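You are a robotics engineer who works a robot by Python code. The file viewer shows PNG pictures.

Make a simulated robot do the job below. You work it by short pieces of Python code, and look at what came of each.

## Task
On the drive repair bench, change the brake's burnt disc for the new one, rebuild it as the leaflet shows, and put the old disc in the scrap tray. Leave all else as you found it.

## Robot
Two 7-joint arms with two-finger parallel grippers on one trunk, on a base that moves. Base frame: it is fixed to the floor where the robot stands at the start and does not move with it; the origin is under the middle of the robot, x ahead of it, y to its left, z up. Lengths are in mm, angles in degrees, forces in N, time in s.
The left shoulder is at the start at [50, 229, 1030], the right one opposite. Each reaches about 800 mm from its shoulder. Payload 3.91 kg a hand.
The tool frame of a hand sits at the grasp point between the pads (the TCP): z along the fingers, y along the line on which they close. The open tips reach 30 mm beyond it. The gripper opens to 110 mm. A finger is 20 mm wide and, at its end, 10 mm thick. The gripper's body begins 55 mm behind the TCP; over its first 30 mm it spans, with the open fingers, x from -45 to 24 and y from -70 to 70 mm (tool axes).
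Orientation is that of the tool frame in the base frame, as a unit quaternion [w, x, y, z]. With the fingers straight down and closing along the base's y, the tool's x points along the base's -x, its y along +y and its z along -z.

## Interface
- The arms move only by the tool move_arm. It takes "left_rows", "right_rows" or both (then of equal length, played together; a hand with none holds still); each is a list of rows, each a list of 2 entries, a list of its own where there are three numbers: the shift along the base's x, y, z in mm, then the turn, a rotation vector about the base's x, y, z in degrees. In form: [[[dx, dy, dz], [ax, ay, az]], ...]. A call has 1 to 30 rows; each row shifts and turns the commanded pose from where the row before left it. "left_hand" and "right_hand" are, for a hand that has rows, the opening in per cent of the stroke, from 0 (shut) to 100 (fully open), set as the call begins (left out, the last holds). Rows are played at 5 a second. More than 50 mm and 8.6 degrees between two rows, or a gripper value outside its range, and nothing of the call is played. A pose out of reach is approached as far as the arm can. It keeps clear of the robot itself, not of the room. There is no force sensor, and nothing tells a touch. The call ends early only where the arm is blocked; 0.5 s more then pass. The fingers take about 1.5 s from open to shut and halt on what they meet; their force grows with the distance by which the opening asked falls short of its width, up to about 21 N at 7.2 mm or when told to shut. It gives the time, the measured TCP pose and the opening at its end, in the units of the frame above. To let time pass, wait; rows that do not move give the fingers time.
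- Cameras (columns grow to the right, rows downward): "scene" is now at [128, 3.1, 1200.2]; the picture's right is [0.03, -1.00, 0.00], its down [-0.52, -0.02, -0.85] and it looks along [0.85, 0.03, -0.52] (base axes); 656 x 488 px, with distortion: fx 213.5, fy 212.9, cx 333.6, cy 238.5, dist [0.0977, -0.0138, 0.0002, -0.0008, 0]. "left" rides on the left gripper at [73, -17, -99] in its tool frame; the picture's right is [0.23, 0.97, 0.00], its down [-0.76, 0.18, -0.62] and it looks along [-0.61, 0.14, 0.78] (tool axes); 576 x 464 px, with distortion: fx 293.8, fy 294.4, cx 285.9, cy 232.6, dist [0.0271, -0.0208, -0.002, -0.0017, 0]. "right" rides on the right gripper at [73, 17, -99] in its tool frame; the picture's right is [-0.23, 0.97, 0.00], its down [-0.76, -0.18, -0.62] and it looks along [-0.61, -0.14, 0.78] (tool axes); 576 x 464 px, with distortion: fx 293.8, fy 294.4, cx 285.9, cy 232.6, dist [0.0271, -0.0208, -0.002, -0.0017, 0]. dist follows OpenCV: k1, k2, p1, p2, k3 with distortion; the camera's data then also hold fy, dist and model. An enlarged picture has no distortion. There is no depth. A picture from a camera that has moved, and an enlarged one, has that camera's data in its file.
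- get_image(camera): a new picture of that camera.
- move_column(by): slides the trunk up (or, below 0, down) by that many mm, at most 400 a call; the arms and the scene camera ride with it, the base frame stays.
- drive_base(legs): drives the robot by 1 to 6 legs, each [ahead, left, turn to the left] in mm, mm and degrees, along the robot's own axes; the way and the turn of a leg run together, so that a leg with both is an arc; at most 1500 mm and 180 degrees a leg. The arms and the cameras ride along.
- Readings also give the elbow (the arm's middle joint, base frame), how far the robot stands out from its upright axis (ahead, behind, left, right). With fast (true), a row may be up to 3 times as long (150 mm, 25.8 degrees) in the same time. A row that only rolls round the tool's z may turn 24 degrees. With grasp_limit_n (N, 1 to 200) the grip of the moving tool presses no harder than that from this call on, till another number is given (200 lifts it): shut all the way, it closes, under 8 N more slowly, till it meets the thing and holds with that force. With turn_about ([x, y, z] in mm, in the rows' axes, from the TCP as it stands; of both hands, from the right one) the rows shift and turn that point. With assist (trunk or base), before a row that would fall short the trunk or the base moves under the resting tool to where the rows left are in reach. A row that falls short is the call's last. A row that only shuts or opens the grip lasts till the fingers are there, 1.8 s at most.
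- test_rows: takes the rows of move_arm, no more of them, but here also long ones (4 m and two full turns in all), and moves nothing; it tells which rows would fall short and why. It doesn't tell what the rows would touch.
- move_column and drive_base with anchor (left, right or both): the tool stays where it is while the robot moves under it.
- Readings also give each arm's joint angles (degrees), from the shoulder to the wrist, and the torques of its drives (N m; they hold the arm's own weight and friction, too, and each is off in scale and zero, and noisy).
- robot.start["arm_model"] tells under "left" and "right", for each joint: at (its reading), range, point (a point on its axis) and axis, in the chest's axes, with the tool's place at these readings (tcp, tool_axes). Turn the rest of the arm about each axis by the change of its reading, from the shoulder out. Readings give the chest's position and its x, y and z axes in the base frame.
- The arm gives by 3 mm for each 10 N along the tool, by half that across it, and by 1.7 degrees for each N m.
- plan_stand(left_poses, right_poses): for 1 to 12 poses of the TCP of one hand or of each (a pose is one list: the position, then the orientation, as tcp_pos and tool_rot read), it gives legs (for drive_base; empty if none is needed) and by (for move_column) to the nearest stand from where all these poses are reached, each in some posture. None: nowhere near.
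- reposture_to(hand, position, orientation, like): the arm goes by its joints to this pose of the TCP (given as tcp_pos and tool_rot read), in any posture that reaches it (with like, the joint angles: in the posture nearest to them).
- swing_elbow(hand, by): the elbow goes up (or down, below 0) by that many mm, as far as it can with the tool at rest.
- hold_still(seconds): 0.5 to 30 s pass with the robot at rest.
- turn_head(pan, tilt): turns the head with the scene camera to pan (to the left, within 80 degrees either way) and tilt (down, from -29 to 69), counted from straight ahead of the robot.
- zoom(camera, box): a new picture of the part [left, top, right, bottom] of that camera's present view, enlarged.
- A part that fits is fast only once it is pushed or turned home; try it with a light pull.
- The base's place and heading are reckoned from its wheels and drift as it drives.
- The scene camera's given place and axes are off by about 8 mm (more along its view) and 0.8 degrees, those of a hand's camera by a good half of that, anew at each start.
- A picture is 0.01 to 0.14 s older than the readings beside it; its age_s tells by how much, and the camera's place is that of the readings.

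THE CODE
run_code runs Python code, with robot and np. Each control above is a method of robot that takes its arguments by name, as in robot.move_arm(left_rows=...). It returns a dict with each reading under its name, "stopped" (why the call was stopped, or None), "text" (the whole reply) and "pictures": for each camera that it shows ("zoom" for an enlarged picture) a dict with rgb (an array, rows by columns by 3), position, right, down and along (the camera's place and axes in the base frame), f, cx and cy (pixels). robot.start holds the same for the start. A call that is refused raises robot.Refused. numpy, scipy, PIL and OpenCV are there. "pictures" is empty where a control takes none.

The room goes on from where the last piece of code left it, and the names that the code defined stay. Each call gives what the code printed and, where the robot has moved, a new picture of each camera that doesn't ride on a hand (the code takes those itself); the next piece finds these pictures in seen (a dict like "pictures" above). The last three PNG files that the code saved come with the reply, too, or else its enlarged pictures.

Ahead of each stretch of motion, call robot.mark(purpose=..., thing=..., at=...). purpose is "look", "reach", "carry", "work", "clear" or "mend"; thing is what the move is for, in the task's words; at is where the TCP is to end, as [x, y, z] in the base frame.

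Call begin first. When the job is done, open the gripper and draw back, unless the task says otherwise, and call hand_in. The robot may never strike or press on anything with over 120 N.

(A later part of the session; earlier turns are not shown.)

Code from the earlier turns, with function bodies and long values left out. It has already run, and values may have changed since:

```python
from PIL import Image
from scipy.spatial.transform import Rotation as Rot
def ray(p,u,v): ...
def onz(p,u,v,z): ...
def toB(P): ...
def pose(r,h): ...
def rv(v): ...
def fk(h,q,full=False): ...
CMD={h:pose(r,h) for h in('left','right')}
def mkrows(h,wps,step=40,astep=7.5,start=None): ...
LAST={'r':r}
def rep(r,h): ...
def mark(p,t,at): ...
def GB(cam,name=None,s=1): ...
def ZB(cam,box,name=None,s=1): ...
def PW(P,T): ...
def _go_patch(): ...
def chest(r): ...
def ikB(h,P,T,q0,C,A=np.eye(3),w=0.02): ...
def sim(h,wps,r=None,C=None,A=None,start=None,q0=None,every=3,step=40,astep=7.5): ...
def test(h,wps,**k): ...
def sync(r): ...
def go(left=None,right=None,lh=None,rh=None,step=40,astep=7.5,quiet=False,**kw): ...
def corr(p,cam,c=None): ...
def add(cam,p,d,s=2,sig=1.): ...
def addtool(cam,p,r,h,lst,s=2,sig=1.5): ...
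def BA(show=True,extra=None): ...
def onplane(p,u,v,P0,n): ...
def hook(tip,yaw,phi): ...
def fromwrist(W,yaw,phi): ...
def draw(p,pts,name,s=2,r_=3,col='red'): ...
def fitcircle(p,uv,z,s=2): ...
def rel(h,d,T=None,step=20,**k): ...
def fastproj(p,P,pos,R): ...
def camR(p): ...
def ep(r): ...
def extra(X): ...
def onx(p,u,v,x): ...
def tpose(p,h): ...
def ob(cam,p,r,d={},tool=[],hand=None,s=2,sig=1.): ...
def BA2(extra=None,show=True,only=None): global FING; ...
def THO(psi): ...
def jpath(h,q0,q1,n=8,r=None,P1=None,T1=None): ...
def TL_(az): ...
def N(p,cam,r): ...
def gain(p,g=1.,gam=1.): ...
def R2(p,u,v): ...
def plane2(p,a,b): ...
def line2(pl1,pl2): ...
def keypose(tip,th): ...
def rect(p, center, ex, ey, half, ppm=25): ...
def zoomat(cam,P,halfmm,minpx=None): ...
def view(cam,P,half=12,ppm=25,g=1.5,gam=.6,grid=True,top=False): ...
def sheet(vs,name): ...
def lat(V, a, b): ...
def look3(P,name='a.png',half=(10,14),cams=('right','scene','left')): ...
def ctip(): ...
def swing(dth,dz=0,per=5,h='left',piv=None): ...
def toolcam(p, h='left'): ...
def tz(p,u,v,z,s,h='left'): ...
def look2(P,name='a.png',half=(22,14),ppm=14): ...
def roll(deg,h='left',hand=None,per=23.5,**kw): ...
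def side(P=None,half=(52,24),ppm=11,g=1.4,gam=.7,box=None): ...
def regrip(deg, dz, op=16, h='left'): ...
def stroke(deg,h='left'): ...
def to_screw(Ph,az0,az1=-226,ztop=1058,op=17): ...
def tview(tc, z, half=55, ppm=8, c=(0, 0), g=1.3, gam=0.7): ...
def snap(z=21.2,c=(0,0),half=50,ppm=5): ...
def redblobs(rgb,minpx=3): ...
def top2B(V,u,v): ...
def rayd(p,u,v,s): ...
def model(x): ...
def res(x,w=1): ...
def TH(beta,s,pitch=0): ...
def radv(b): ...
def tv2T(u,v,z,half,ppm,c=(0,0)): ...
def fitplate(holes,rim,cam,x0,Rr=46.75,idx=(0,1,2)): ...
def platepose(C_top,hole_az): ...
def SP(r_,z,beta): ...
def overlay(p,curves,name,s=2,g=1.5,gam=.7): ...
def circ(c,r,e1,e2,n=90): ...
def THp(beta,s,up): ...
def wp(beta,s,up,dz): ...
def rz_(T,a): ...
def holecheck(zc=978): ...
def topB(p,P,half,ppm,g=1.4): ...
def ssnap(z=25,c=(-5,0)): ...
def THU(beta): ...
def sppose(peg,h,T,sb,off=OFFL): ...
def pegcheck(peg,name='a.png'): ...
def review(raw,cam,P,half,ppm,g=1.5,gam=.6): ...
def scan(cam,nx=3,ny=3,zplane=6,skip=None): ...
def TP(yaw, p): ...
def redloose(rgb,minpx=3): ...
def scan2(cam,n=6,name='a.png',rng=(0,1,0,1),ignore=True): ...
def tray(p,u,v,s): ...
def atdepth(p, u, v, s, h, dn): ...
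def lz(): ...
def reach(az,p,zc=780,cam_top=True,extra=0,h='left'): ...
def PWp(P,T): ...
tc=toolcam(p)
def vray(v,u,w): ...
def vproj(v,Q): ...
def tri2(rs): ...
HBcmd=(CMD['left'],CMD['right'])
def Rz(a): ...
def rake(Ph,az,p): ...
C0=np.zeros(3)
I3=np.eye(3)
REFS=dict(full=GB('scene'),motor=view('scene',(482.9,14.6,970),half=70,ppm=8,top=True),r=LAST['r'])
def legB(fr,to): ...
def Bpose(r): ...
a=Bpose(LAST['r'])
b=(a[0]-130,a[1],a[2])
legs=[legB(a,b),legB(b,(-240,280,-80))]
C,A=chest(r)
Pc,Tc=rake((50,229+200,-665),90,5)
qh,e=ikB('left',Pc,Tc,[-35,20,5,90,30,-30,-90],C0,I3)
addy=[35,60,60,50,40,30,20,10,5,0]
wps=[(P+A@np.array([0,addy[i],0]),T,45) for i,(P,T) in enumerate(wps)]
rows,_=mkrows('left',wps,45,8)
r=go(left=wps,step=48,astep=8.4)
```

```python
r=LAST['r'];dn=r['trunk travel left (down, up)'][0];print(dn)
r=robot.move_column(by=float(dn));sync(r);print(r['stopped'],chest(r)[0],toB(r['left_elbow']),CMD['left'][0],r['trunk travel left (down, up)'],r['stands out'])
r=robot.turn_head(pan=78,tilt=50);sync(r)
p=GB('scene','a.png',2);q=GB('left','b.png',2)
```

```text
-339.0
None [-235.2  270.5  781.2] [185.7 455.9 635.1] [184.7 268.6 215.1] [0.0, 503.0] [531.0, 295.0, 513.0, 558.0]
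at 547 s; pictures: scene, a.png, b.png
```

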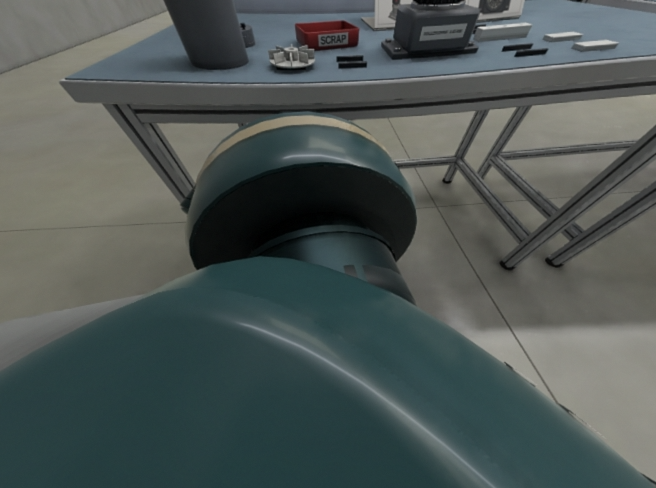

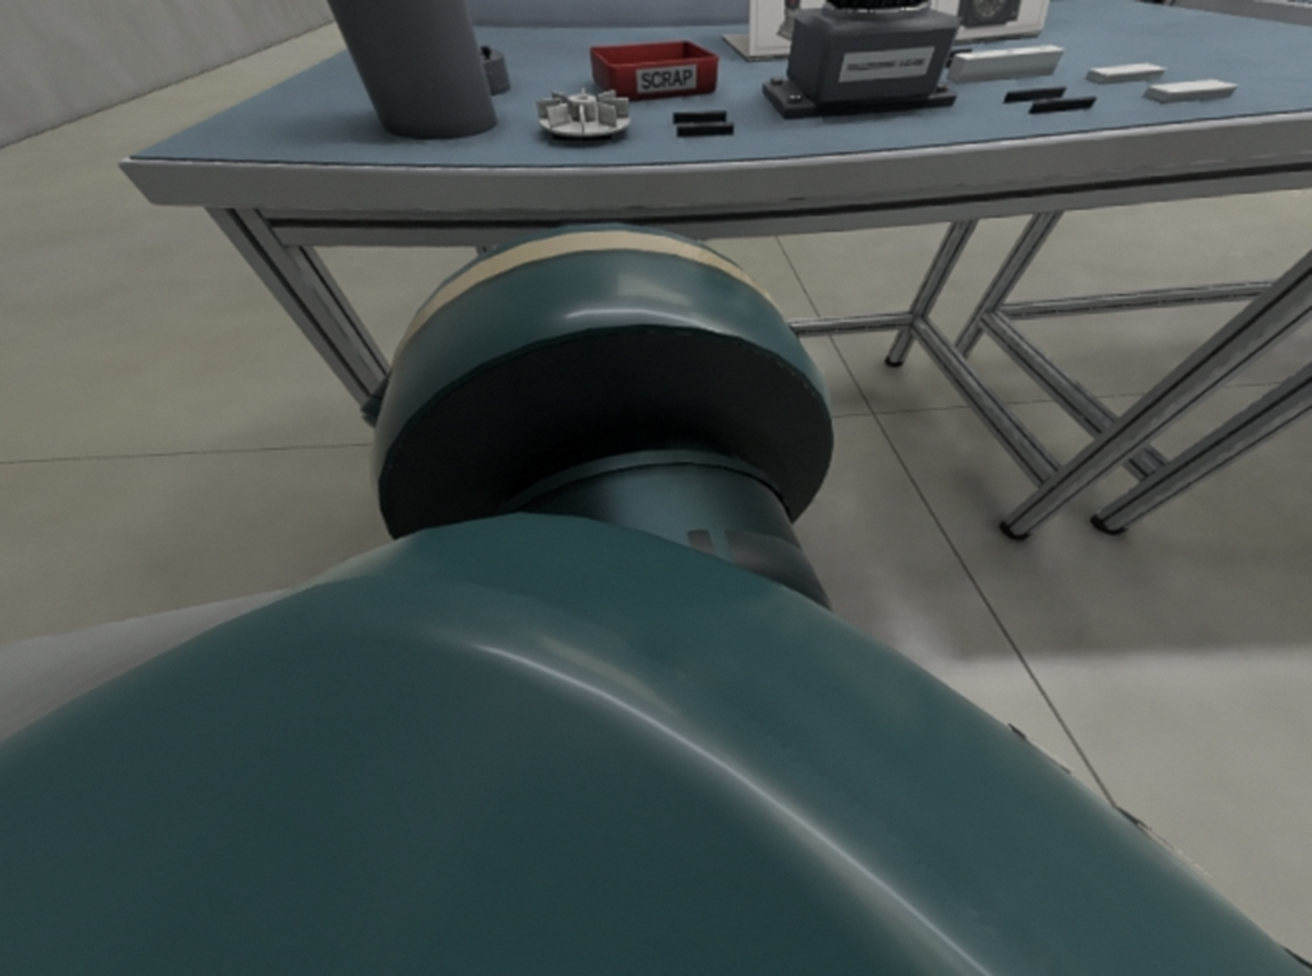

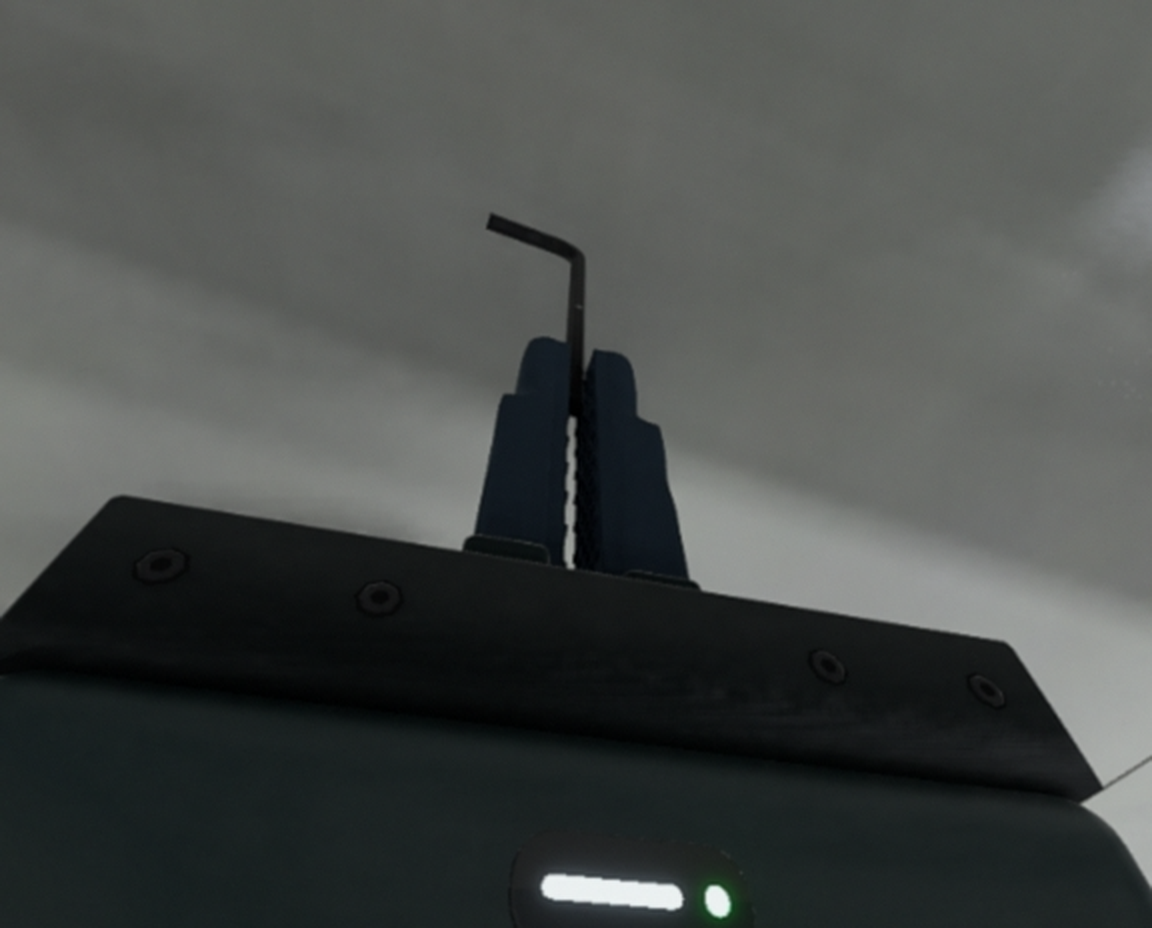

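```python
pc=corr(p,'scene')
for nm,uv,z in(('rf foot',(506,267),0),('lf foot',(186,208),0),('edge top L',(66,80),801.5),('edge top M',(330,82),801.5),('edge top R',(600,61),801.5)):
    print(nm,onz(pc,uv[0],uv[1],z).round())
for uv in((200,122.5),(200,103),(420,113)):
    o,d=ray(pc,*uv);print([ (o+d*(X-o[0])/d[0]).round() for X in(300,340,360)])
r=LAST['r'];C,A=chest(r);SH=C+A@np.array([50,229,0]);print(SH)
P,T=rake((394,322,90),10,45)
sim('left',[(P,T)],every=2);test('left',[(P,T)])
```

```text
rf foot [ 383. -617.   -0.]
lf foot [ 906. 1091.    0.]
edge top L [286. 623. 802.]
edge top M [304. 221. 802.]
edge top R [ 314. -240.  802.]
[array([300., 468., 740.]), array([340., 488., 723.]), array([360., 499., 715.])]
[array([300., 452., 772.]), array([340., 471., 758.]), array([360., 480., 751.])]
[array([300.,  47., 748.]), array([340.,  30., 733.]), array([360.,  22., 725.])]
[ -1.2 256.9 781.2]
0 [207. 272. 205.] [-52.  41.  -4.  99.  16. -47. -66.] e 0.0 elb [173. 459. 622.] wr [171. 266. 392.]
2 [253. 280. 187.] [-47.  36.  -3.  91.  -1. -50. -61.] e 0.0 elb [150. 453. 594.] wr [175. 266. 359.]
4 [299. 287. 168.] [-39.  31.  -4.  78. -19. -50. -54.] e 0.0 elb [131. 433. 563.] wr [183. 267. 317.]
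5 [322. 291. 159.] [-35.  29.  -5.  70. -28. -50. -48.] e 0.0 elb [125. 417. 547.] wr [189. 268. 293.]
every row is in reach
at 547 s; pictures: scene
```

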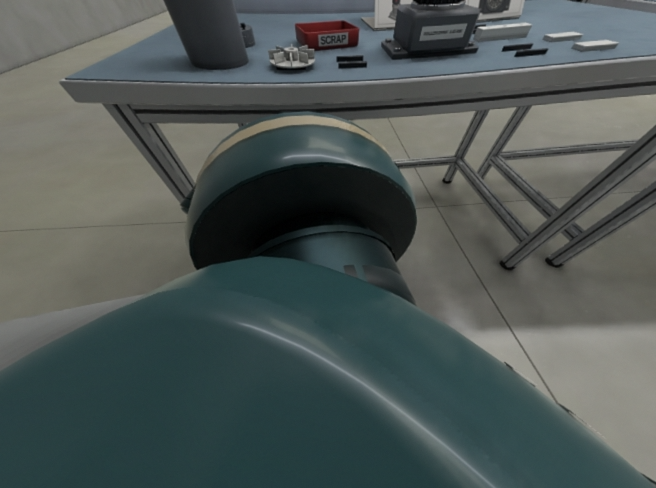

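```python
mark('mend','fallen spring',P)
r=go(left=[(P,T)]);print(toB(r['left_elbow']),chest(r)[0])
q=GB('left','b.png',2)
out=scan2('left',4,'a.png')
```

```text
left P [323.2 292.3 159.7] err [1.6 1.4 0.8] rot [ 0.  -0.1 -0.1] gap 4.3 q [-35.  29.  -4.  70. -28. -50. -49.]
[124.6 415.4 547.9] [-235.3  270.5  781.2]
at 549 s; pictures: scene, b.png
```

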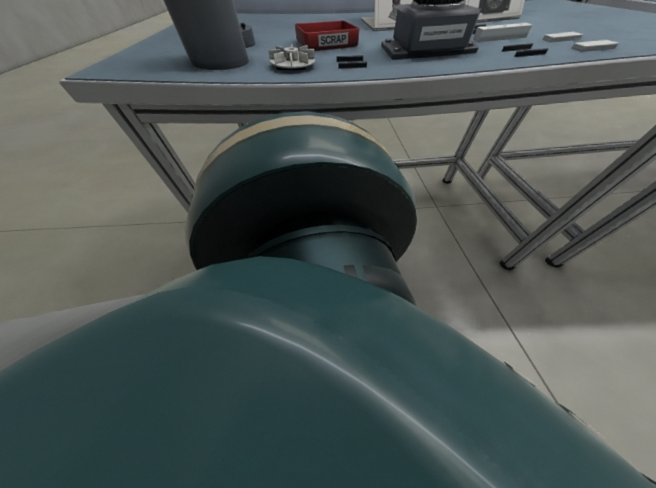

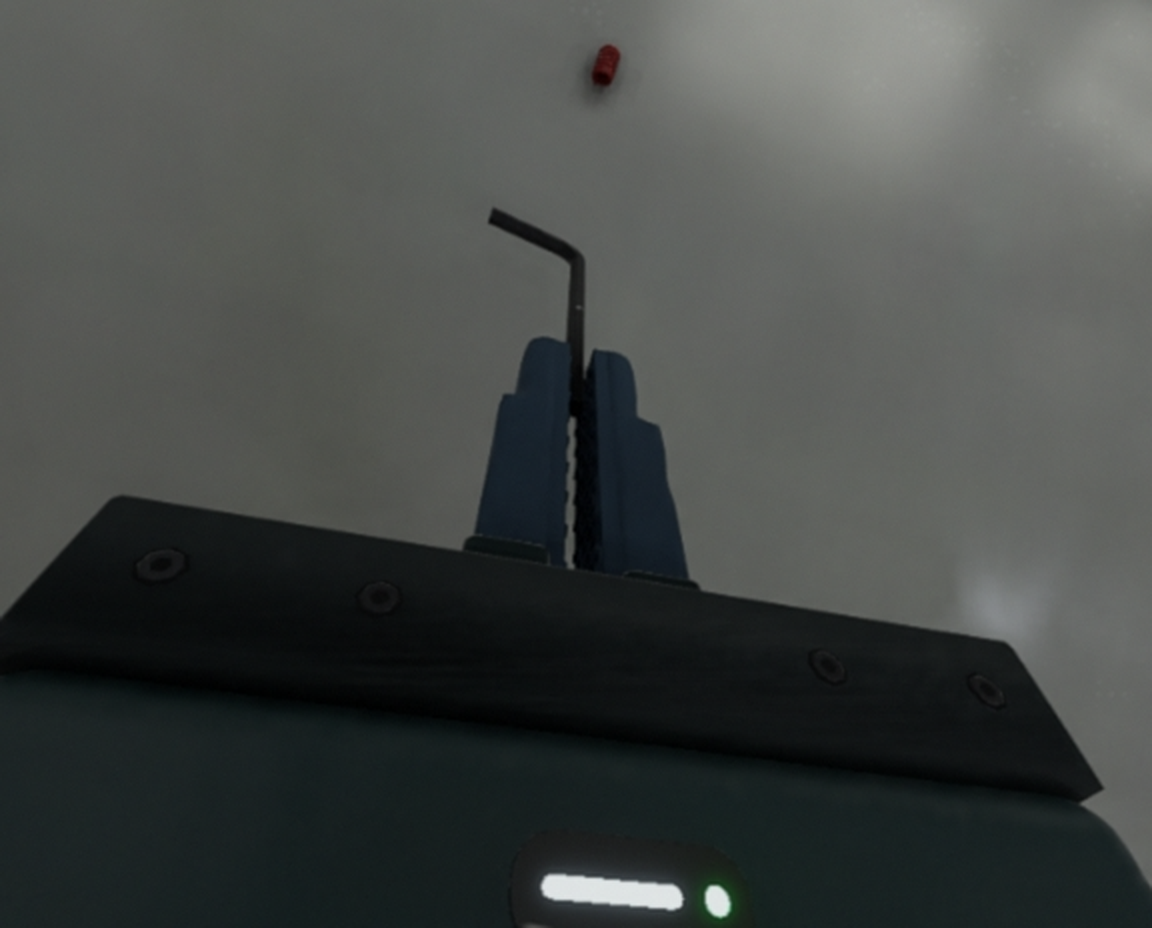

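```python
qc=corr(q,'left');S=onz(qc,303,32.5,5.7);print(S)
def hookB(r=None):
    P,T=pose(r or LAST['r'],'left');return P+T@np.array([5.5,-3,103]),P+T@np.array([5.5,-33,103])
def fview(S,half=30,ppm=12): return view('left',S,half=half,ppm=ppm,top=True,g=2.2,gam=.7)
Pl,Tl=pose(LAST['r'],'left')
V=[fview(S),view('left',Pl+Tl@np.array([3,-10,70]),half=45,ppm=8,g=2.2)];sheet(V,'a.png');SP0=(S,V[0])
tc=toolcam(q);print([np.round(atdepth(tc,u/2,v/2,103),1) for u,v in((490,221),(493,215))])
```

```text
[548.1 327.3   5.7]
Traceback (most recent call last):
  File "code216", line 7, in <module>
    tc=toolcam(q);print([np.round(atdepth(tc,u/2,v/2,103),1) for u,v in((490,221),(493,215))])
                                  ~~~~~~~^^^^^^^^^^^^^^^^
TypeError: atdepth() missing 2 required positional arguments: 'h' and 'dn'
at 549 s; pictures: a.png
```

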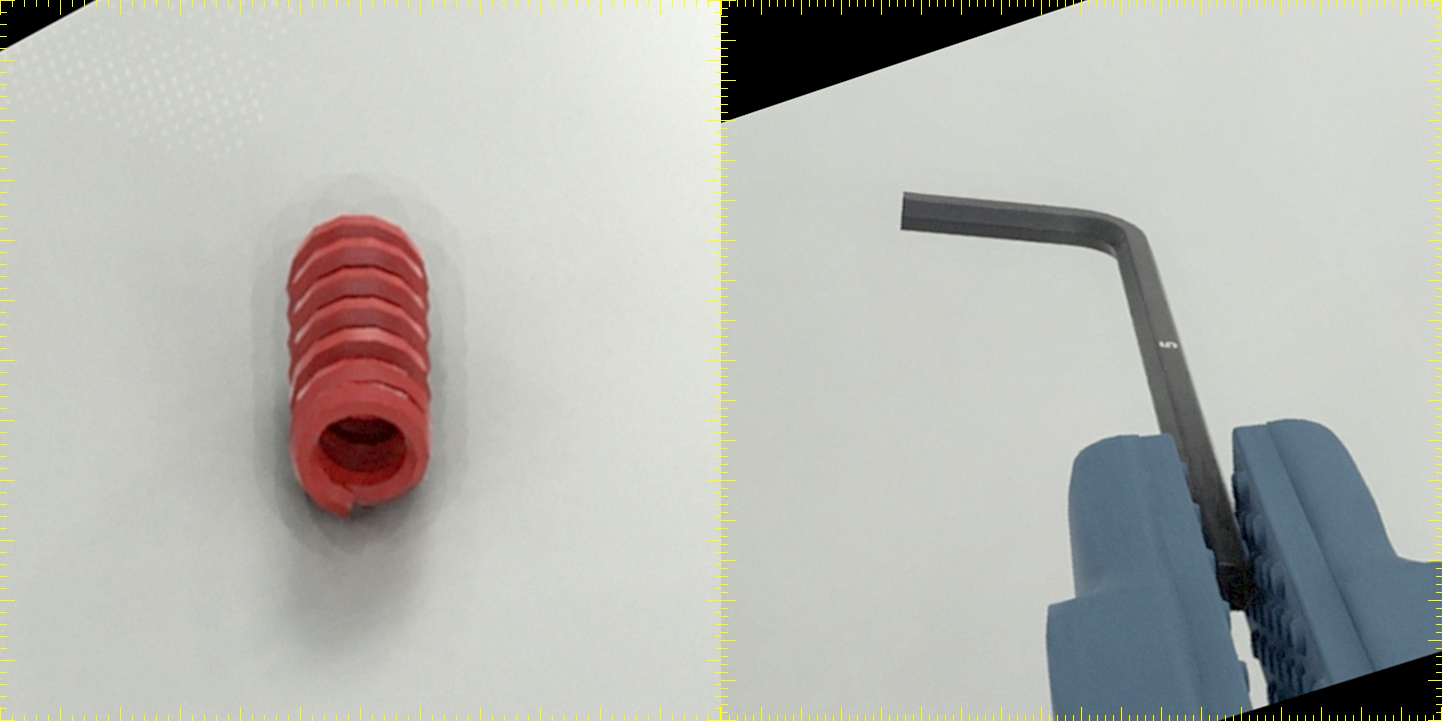

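```python
r=robot.drive_base(legs=[[12,155,0]]);sync(r);print(r['stopped'],Bpose(r),r['left_finger_gap'])
C,A=chest(r);SH=C+A@np.array([50,229,0]);print(SH,hookB())
q=GB('left','b.png',2)
def findspring(q,z=5.7):
    im=q['rgb'].astype(float);m=(im[...,0]>1.5*im[...,1])&(im[...,0]>1.5*im[...,2])&(im[...,0]>30)
    from scipy import ndimage as ndi
    L,n=ndi.label(ndi.binary_closing(m));
    if n==0: return None
    a=ndi.sum(m,L,range(1,n+1));k=np.argmax(a)+1;v,u=ndi.center_of_mass(L==k)
    return onz(corr(q,'left'),u,v,z),a[k-1]
print(findspring(q))
```

```text
None (-82.6202342069437, 283.66604819680094, -81.1) 4.3
[152.5 269.8 781.2] (array([551.2, 321.6,  91.6]), array([546. , 351.1,  91.6]))
(array([544.4, 329.1,   5.7]), np.float64(114.0))
at 551 s; pictures: scene, b.png
```

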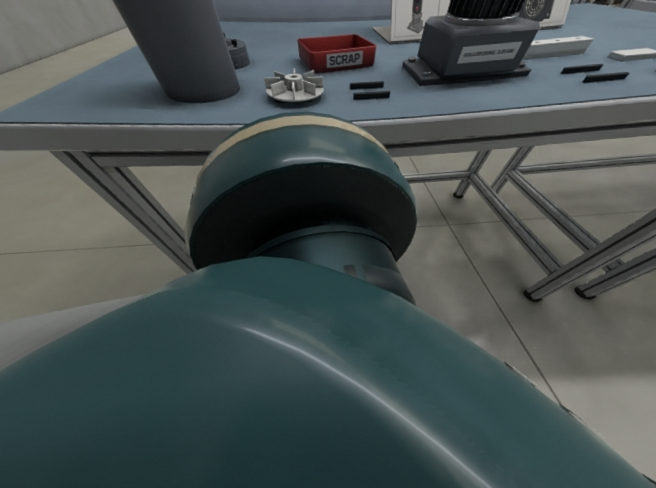

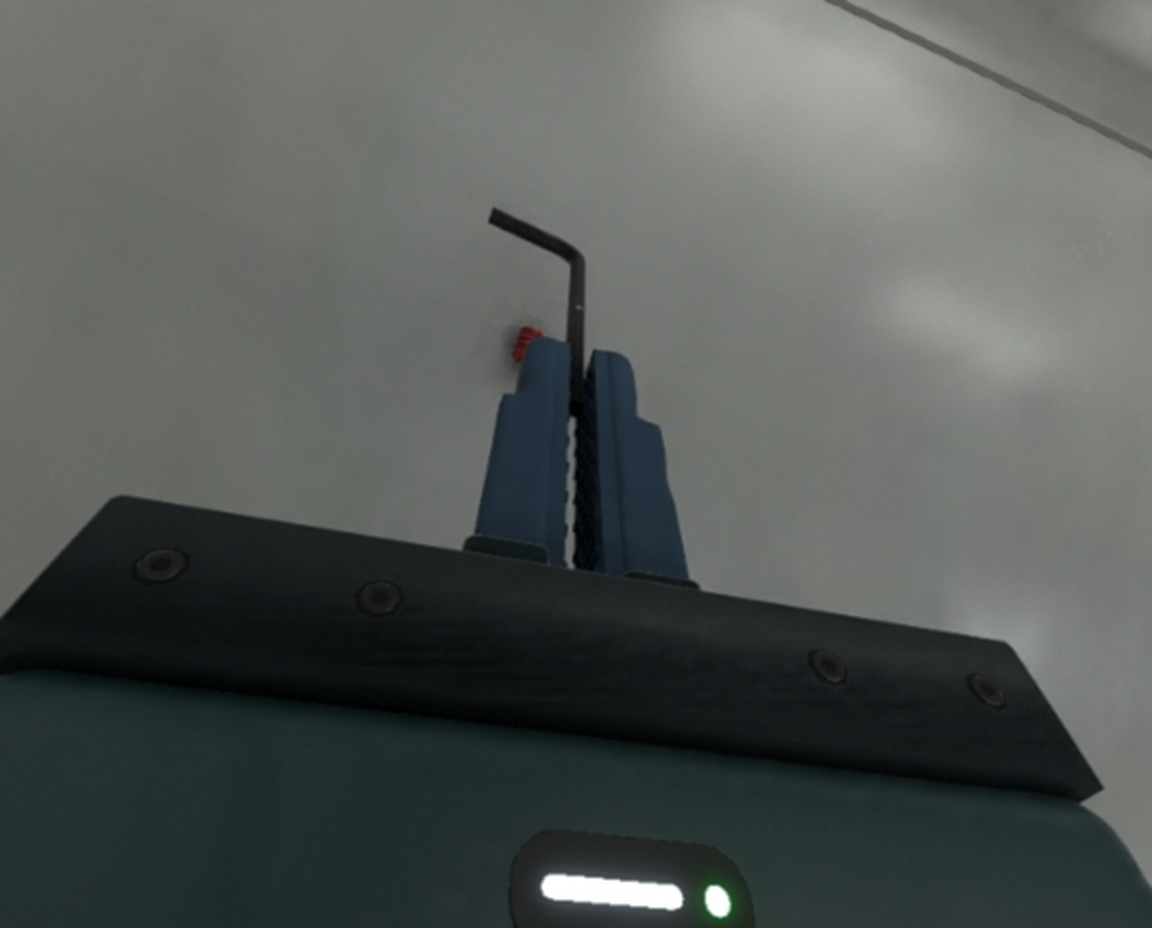

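```python
def hookmeas(show=False):
    Pl,Tl=pose(LAST['r'],'left');raw=zoomat('left',Pl+Tl@np.array([3,-12,103]),40);tc=toolcam(raw)
    im=tview(tc,103,half=35,ppm=10,c=(0,-12),g=2.2);return im,tc
im,tc=hookmeas();Image.fromarray(im).save('a.png')
HOOK=np.array([6.5,-19,103.])
P,T=rake((566,327,20),5,30)
sim('left',[(P,T)],every=2);test('left',[(P,T),(P-[0,0,20],T)])
```

```text
0 [488. 305. 142.] [-33.  31.  -5.  64. -23. -42. -52.] e 0.0 elb [288. 420. 546.] wr [367. 287. 288.]
2 [511. 303. 106.] [-24.  35. -13.  47.  -6. -25. -63.] e 0.0 elb [312. 381. 539.] wr [416. 295. 270.]
every row is in reach
at 551 s; pictures: scene, a.png
```

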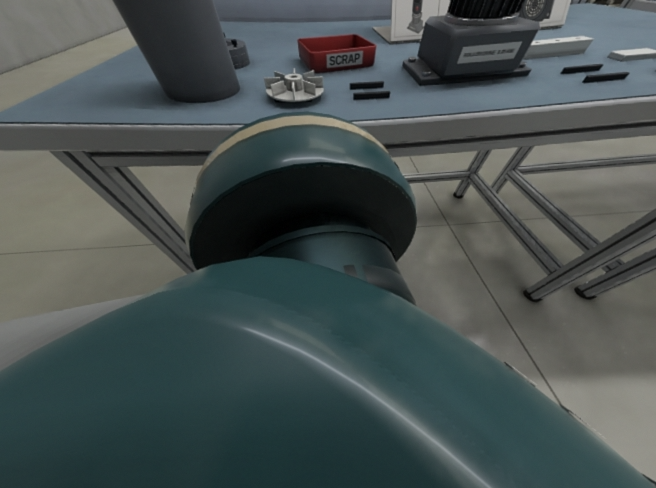

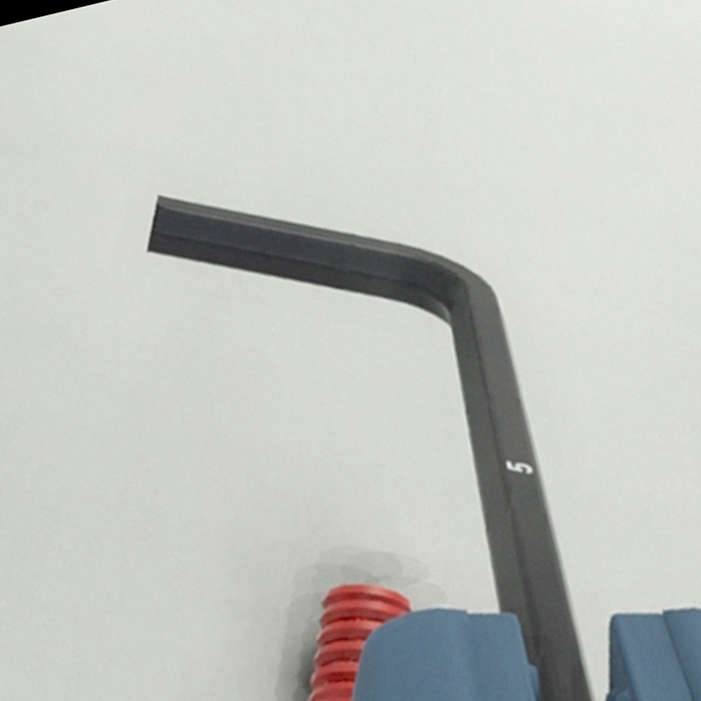

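```python
HOOK=np.array([10.2,-19.5,103.]);HR=-11
def rake(Ph,az,p):
    T=rz_(TP(az,p),HR);return np.array(Ph,float)-T@HOOK,T
P,T=rake((566,327,20),1,30)
mark('mend','fallen spring',P)
r=go(left=[(P,T,25)]);print(toB(r['left_elbow']),chest(r)[0])
def hookB(r=None):
    P,T=pose(r or LAST['r'],'left');return P+T@HOOK
print(hookB());q=GB('left');S,a=findspring(q);print(S,a)
V=[fview(S+[10,0,0],half=35,ppm=10)];im,tc=hookmeas();V.append(dict(I=Image.fromarray(im)));sheet(V,'a.png')
```

```text
left P [508.6 304.  104.1] err [-0.8 -0.9 -2. ] rot [-0.1 -0.   0. ] gap 4.3 q [-25.  34.  -9.  47. -10. -22. -56.]
[305.7 388.4 533.1] [-81.3 283.  781.2]
[565.2 326.   18. ]
[543.6 327.7   5.7] 349.0
at 552 s; pictures: scene, a.png
```

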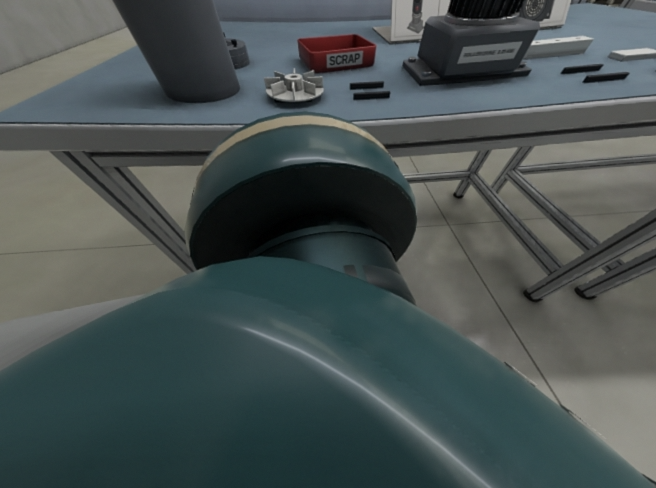

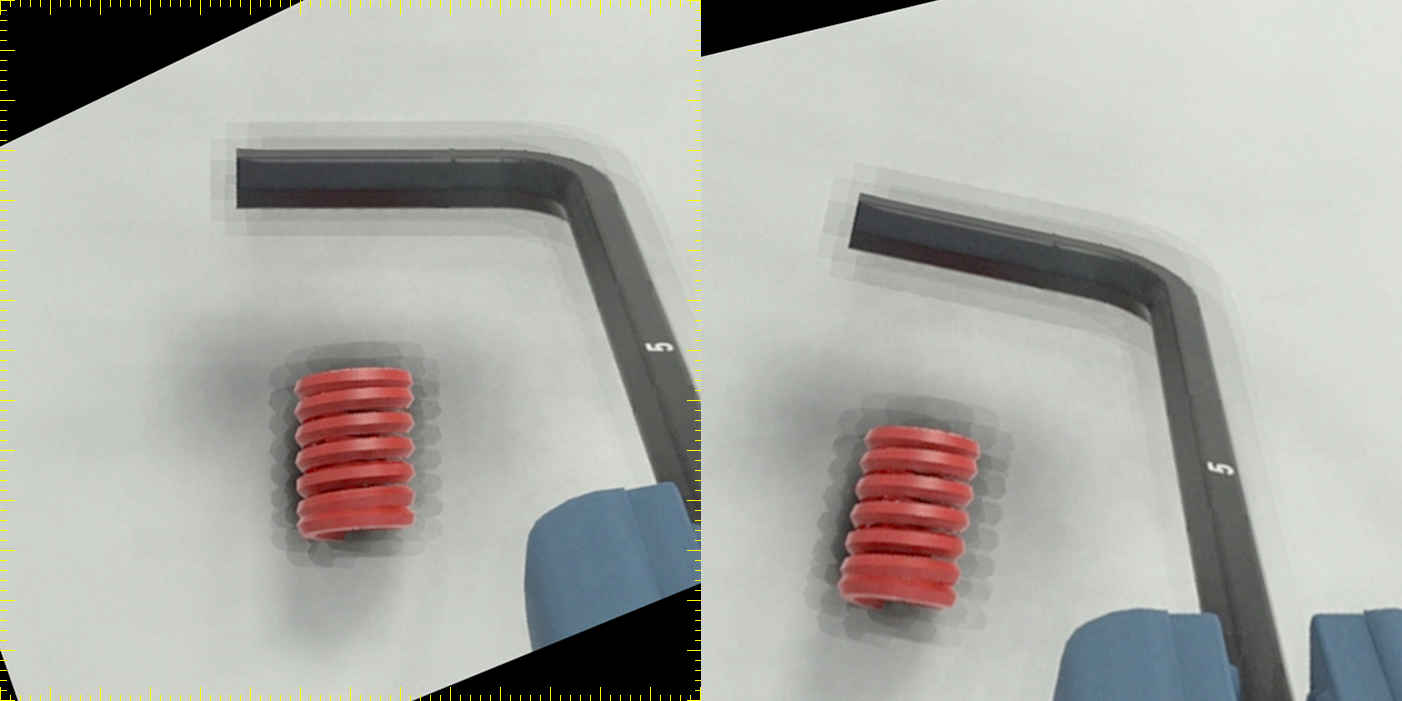

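```python
qprev=q;Sprev=S
mark('mend','fallen spring',rake((522,329.5,8.5),1,27)[0])
r=go(left=[(*rake((563,329.5,8.5),1,30),6),(*rake((522,329.5,8.5),1,27),6)]);print(toB(r['left_elbow']),chest(r)[0])
def rakelook():
    h=hookB();q=GB('left');f=findspring(q);print('hook',h,'spring',f)
    S=f[0] if f else h
    V=[fview(np.array([h[0]-10,h[1],5.7]),half=35,ppm=10)];im,tc=hookmeas();V.append(dict(I=Image.fromarray(im)));sheet(V,'a.png');return S
S=rakelook()
```

```text
left P [468.3 308.   95.9] err [-1.7  0.5 -1.5] rot [ 0.2  0.1 -0.1] gap 4.3 q [-28.  32. -10.  52.  -8. -24. -55.]
[297.1 399.2 534.7] [-81.2 283.  781.2]
hook [520.1 330.3   7. ] spring (array([510.6, 328.6,   5.7]), np.float64(412.0))
at 554 s; pictures: scene, a.png
```

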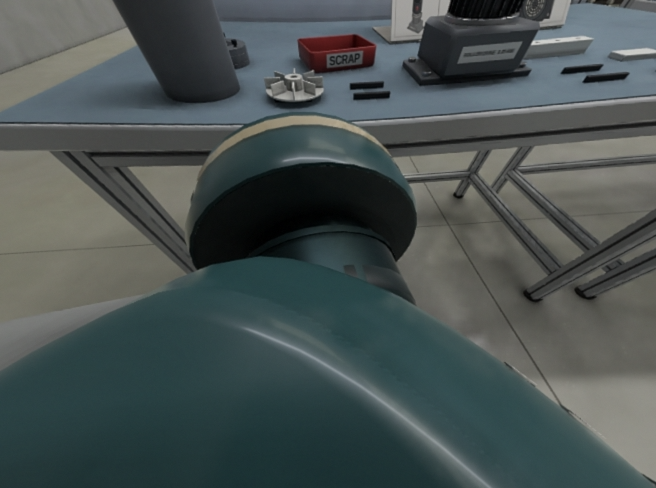

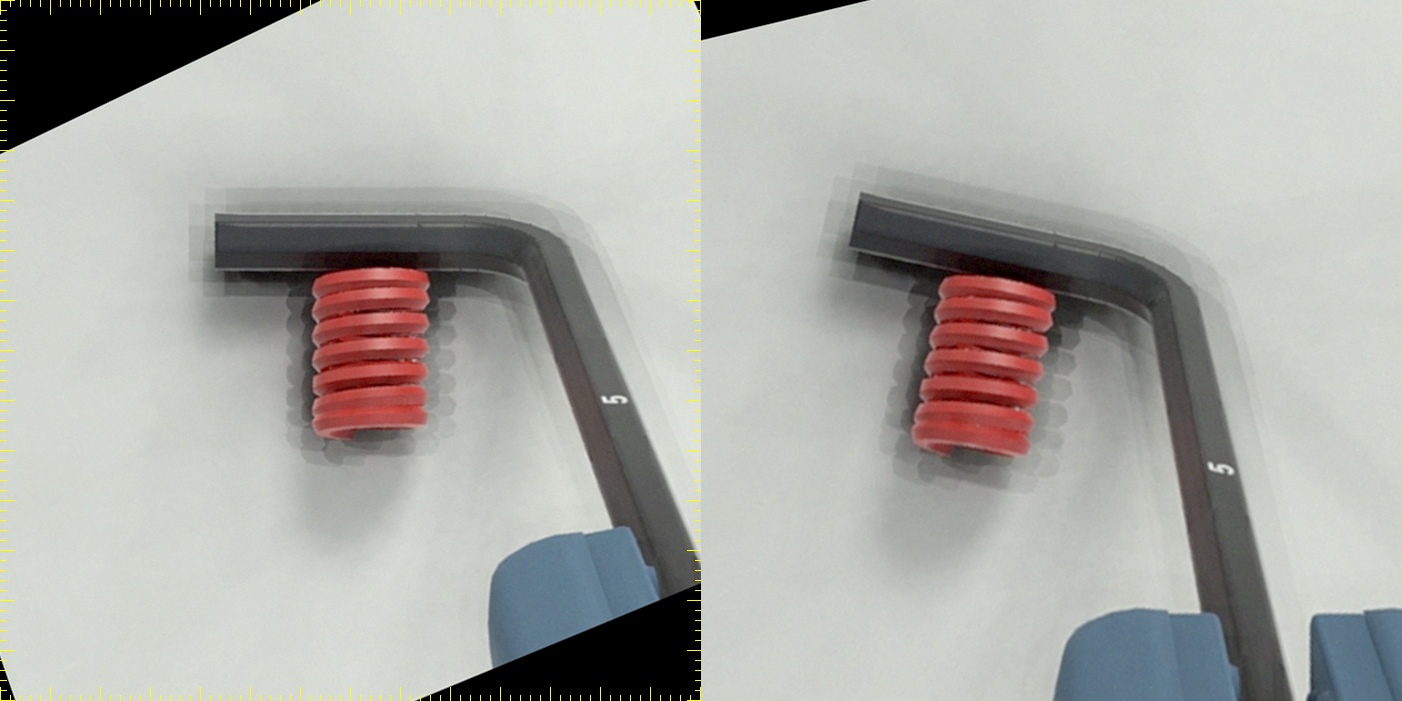

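```python
w=[(*rake((X,329,8.3),1,p),10) for X,p in((460,20),(400,13),(345,7))]
sim('left',w,every=4)
mark('mend','fallen spring',w[-1][0])
r=go(left=w);print(toB(r['left_elbow']),chest(r)[0]);S=rakelook()
```

```text
0 [462. 307.  98.] [-29.  32. -11.  55.  -7. -25. -56.] e 0.0 elb [296. 405. 541.] wr [379. 306. 269.]
4 [428. 307. 102.] [-33.  34. -13.  62.  -0. -28. -57.] e 0.0 elb [300. 419. 552.] wr [359. 306. 279.]
8 [390. 307. 106.] [-35.  35. -16.  68.   6. -29. -59.] e 0.0 elb [304. 429. 561.] wr [339. 306. 288.]
12 [353. 307. 108.] [-37.  36. -18.  73.  11. -30. -60.] e 0.0 elb [306. 435. 567.] wr [318. 307. 295.]
15 [327. 308. 110.] [-38.  36. -20.  75.  14. -31. -61.] e 0.0 elb [306. 438. 569.] wr [303. 307. 298.]
left P [325.3 307.4 108.7] err [-1.3 -0.2 -1.1] rot [0.1 0.1 0. ] gap 4.3 q [-38.  36. -20.  75.  14. -30. -62.]
[302.6 438.  566.7] [-81.2 283.  781.3]
hook [343.5 329.    7.2] spring (array([331.7, 329.3,   5.7]), np.float64(395.0))
at 558 s; pictures: scene, a.png
```

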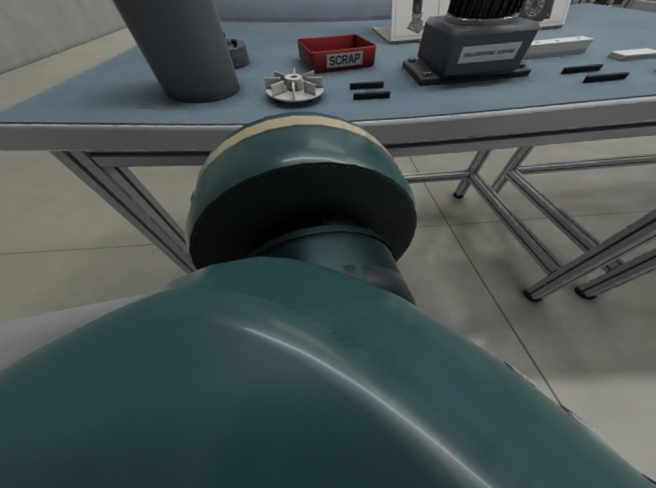

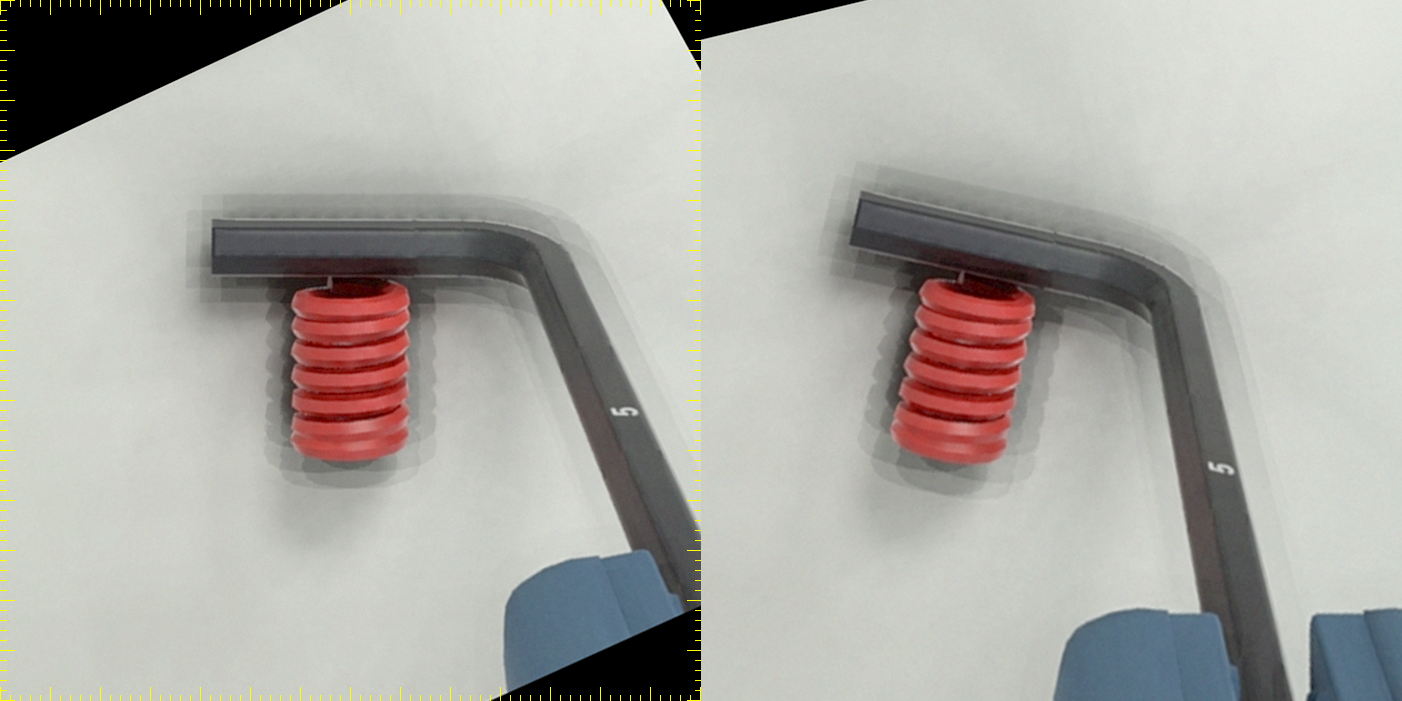

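```python
a=Bpose(LAST['r']);leg=legB(a,(a[0]-190,a[1],a[2]));print(leg)
mark('mend','fallen spring',CMD['left'][0]-[190,0,0])
r=robot.drive_base(legs=[leg]);sync(r);print(r['stopped'],Bpose(r),r['left_finger_gap'],chest(r)[0]);S=rakelook()
```

```text
[-29.39497339689897, -187.71237449618394, 0.0]
None (-272.315186154246, 283.14144767196893, -80.7) 4.3 [-268.2  284.2  781.3]
hook [156.2 330.5   8.7] spring (array([144.6, 330.5,   5.7]), np.float64(387.0))
at 560 s; pictures: scene, a.png
```

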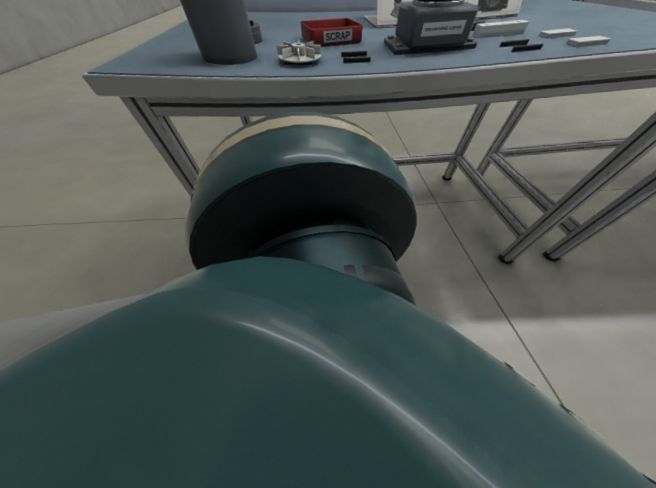

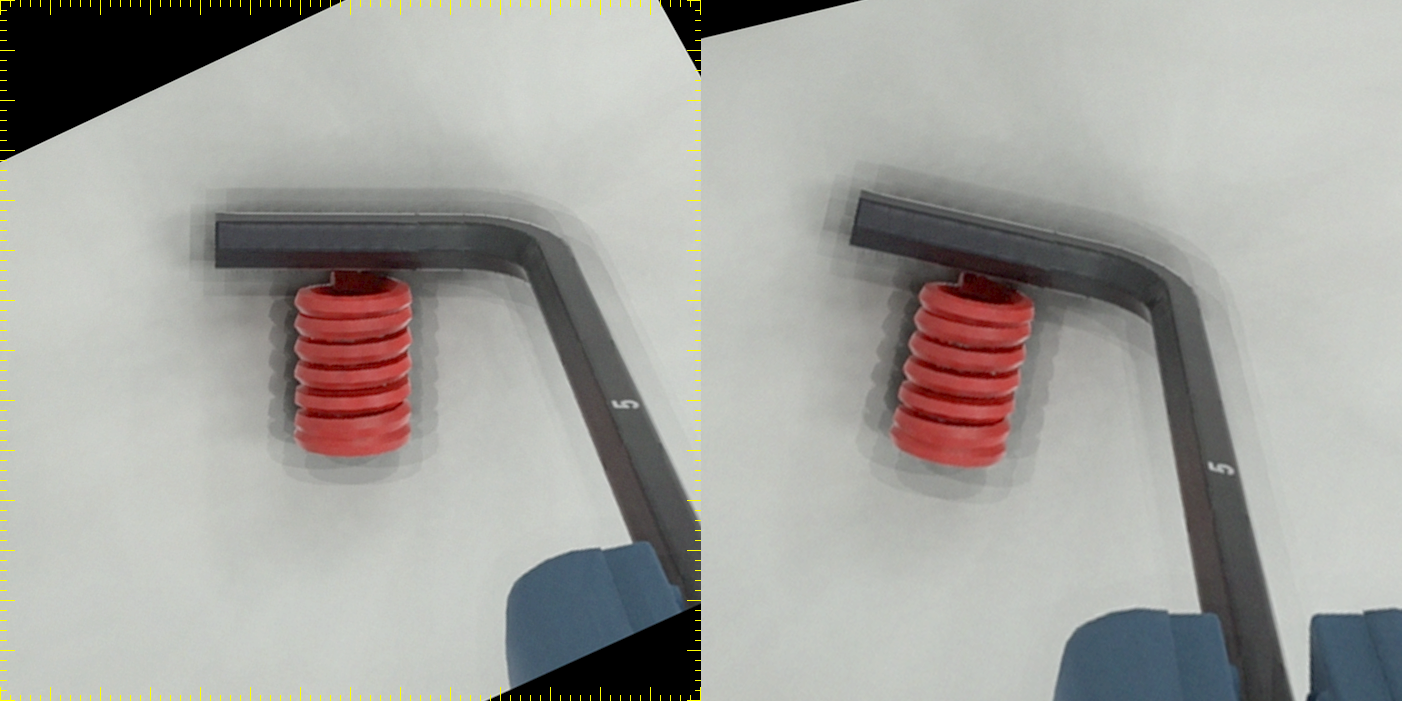

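```python
SPF=S.copy()
r=LAST['r'];C,A=chest(r);Co,Ao=chest(REFS['r'])
def c2B(P,T=None): return (A@np.array(P,float)+C, None if T is None else A@T)
Pl0,Tl0=HBcmd[0];Plc=Ao.T@(Pl0-Co);Tlc=Ao.T@Tl0
ka=Tlc@np.array([.085,0,1]);ka/=np.linalg.norm(ka);kp=Plc+Tlc@np.array([-1.1,0,15.1]);Rk=rv(ka*HR)
Plc2=kp+Rk@(Plc-kp);Tlc2=Rk@Tlc
print(Plc2,Tlc2@np.array([np.sin(np.radians(11)),-np.cos(np.radians(11)),0]))
P0,T0=CMD['left'];print(A.T@(P0-C))
qa=np.array(r['left_joint angles']);qb,e=ikB('left',Plc2-Tlc2[:,2]*50,Tlc2,[91,34,-96,91,4,59,-18],C0,I3);print(qb.round())
from scipy.spatial.transform import Slerp
def slerp(Ta,Tb,t): return rv(np.degrees(Rot.from_matrix(Tb@Ta.T).as_rotvec())*t)@Ta
def Tj(t): return fk('left',qa+(qb-qa)*t)[1]
w=[(P0+[7,0,2],T0,10),(P0+[7,0,45],T0,25),(*c2B((230,430,-540),Tj(.2)),48),(*c2B((430,360,-330),Tj(.45)),48),(*c2B((500,190,-130),Tj(.75)),48),(*c2B(Plc2-Tlc2[:,2]*50,Tlc2),48),(*c2B(Plc2,Tlc2),25)]
for x in w: print((A.T@(x[0]-C)).round(),(A.T@(x[0]+x[1]@HOOK-C)).round())
sim('left',w,step=48,astep=8.4);test('left',[x[:2] for x in w]);WUP=w
```

```text
[412.5 -26.6 -33.6] [-0. -0. -1.]
[  40.4  405.2 -671.1]
[  93.   37. -102.   87.    8.   67.    0.]
[  41.  412. -669.] [  23.  433. -771.]
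[  41.  412. -626.] [  23.  433. -728.]
[ 230.  430. -540.] [ 273.  414. -635.]
[ 430.  360. -330.] [ 499.  292. -371.]
[ 500.  190. -130.] [ 516.   86. -129.]
[434.  18. -34.] [395. -77. -54.]
[412. -27. -34.] [ 373. -122.  -53.]
0 [145. 309. 112.] [-38.  37. -20.  76.  16. -30. -62.] e 0.0 elb [123. 439. 572.] wr [123. 309. 301.]
3 [155. 272. 172.] [-47.  46. -15.  91.  20. -28. -59.] e 0.0 elb [159. 452. 618.] wr [142. 297. 360.]
6 [183. 162. 224.] [-41.  61. -21.  91.  33.  -2. -57.] e 0.0 elb [215. 402. 651.] wr [201. 256. 388.]
9 [182.  66. 301.] [-30.  72. -31.  92.  32.  18. -45.] e 0.0 elb [249. 354. 683.] wr [235. 201. 425.]
12 [166. -23. 391.] [-14.  76. -36.  92.  21.  31. -30.] e 0.0 elb [259. 325. 692.] wr [255. 128. 464.]
15 [130. -99. 485.] [  6.  72. -40.  90.   7.  43. -14.] e 0.0 elb [256. 292. 674.] wr [255.  42. 506.]
18 [  51. -147.  585.] [ 27.  63. -46.  89.  -7.  55.   0.] e 0.0 elb [245. 233. 651.] wr [216. -55. 566.]
21 [ -37. -172.  670.] [ 46.  50. -51.  86. -15.  65.  11.] e 0.0 elb [217. 150. 645.] wr [ 148. -143.  637.]
24 [-145. -149.  728.] [ 61.  39. -59.  88. -23.  69.  22.] e 0.0 elb [181.  78. 669.] wr [  42. -184.  716.]
27 [-213. -132.  747.] [ 66.  31. -62.  90. -26.  66.  26.] e 0.0 elb [150.  43. 679.] wr [ -31. -187.  744.]
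28 [-229. -127.  748.] [ 66.  30. -63.  91. -27.  63.  27.] e 0.0 elb [145.  39. 677.] wr [ -47. -182.  745.]
every row is in reach
at 560 s; pictures: scene
```

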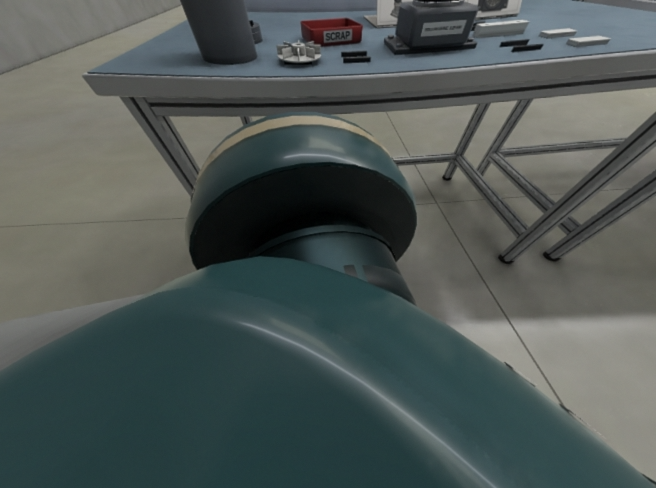

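```python
r=robot.turn_head(pan=0,tilt=50);LAST['r']=r
p=GB('right','a.png',2)
print(robot.test_rows(left_rows=mkrows('left',[c2B((60,400,-600),T0c:=A.T@T0),c2B((300,380,-500),T0c),c2B((300,100,-500),T0c)],step=60,astep=170)[0])['text'])
```

```text
left hand would fall short: row 11, 12 (row 11: the arm would meet the robot's body; short by 56.0 mm and 0.0 degrees; no clear posture reaches the last pose from here; it does with the base -71.0 mm ahead and 71.0 to the left; with assist the robot looks for a place from which the rows are in reach)
at 562 s; pictures: scene, a.png
```

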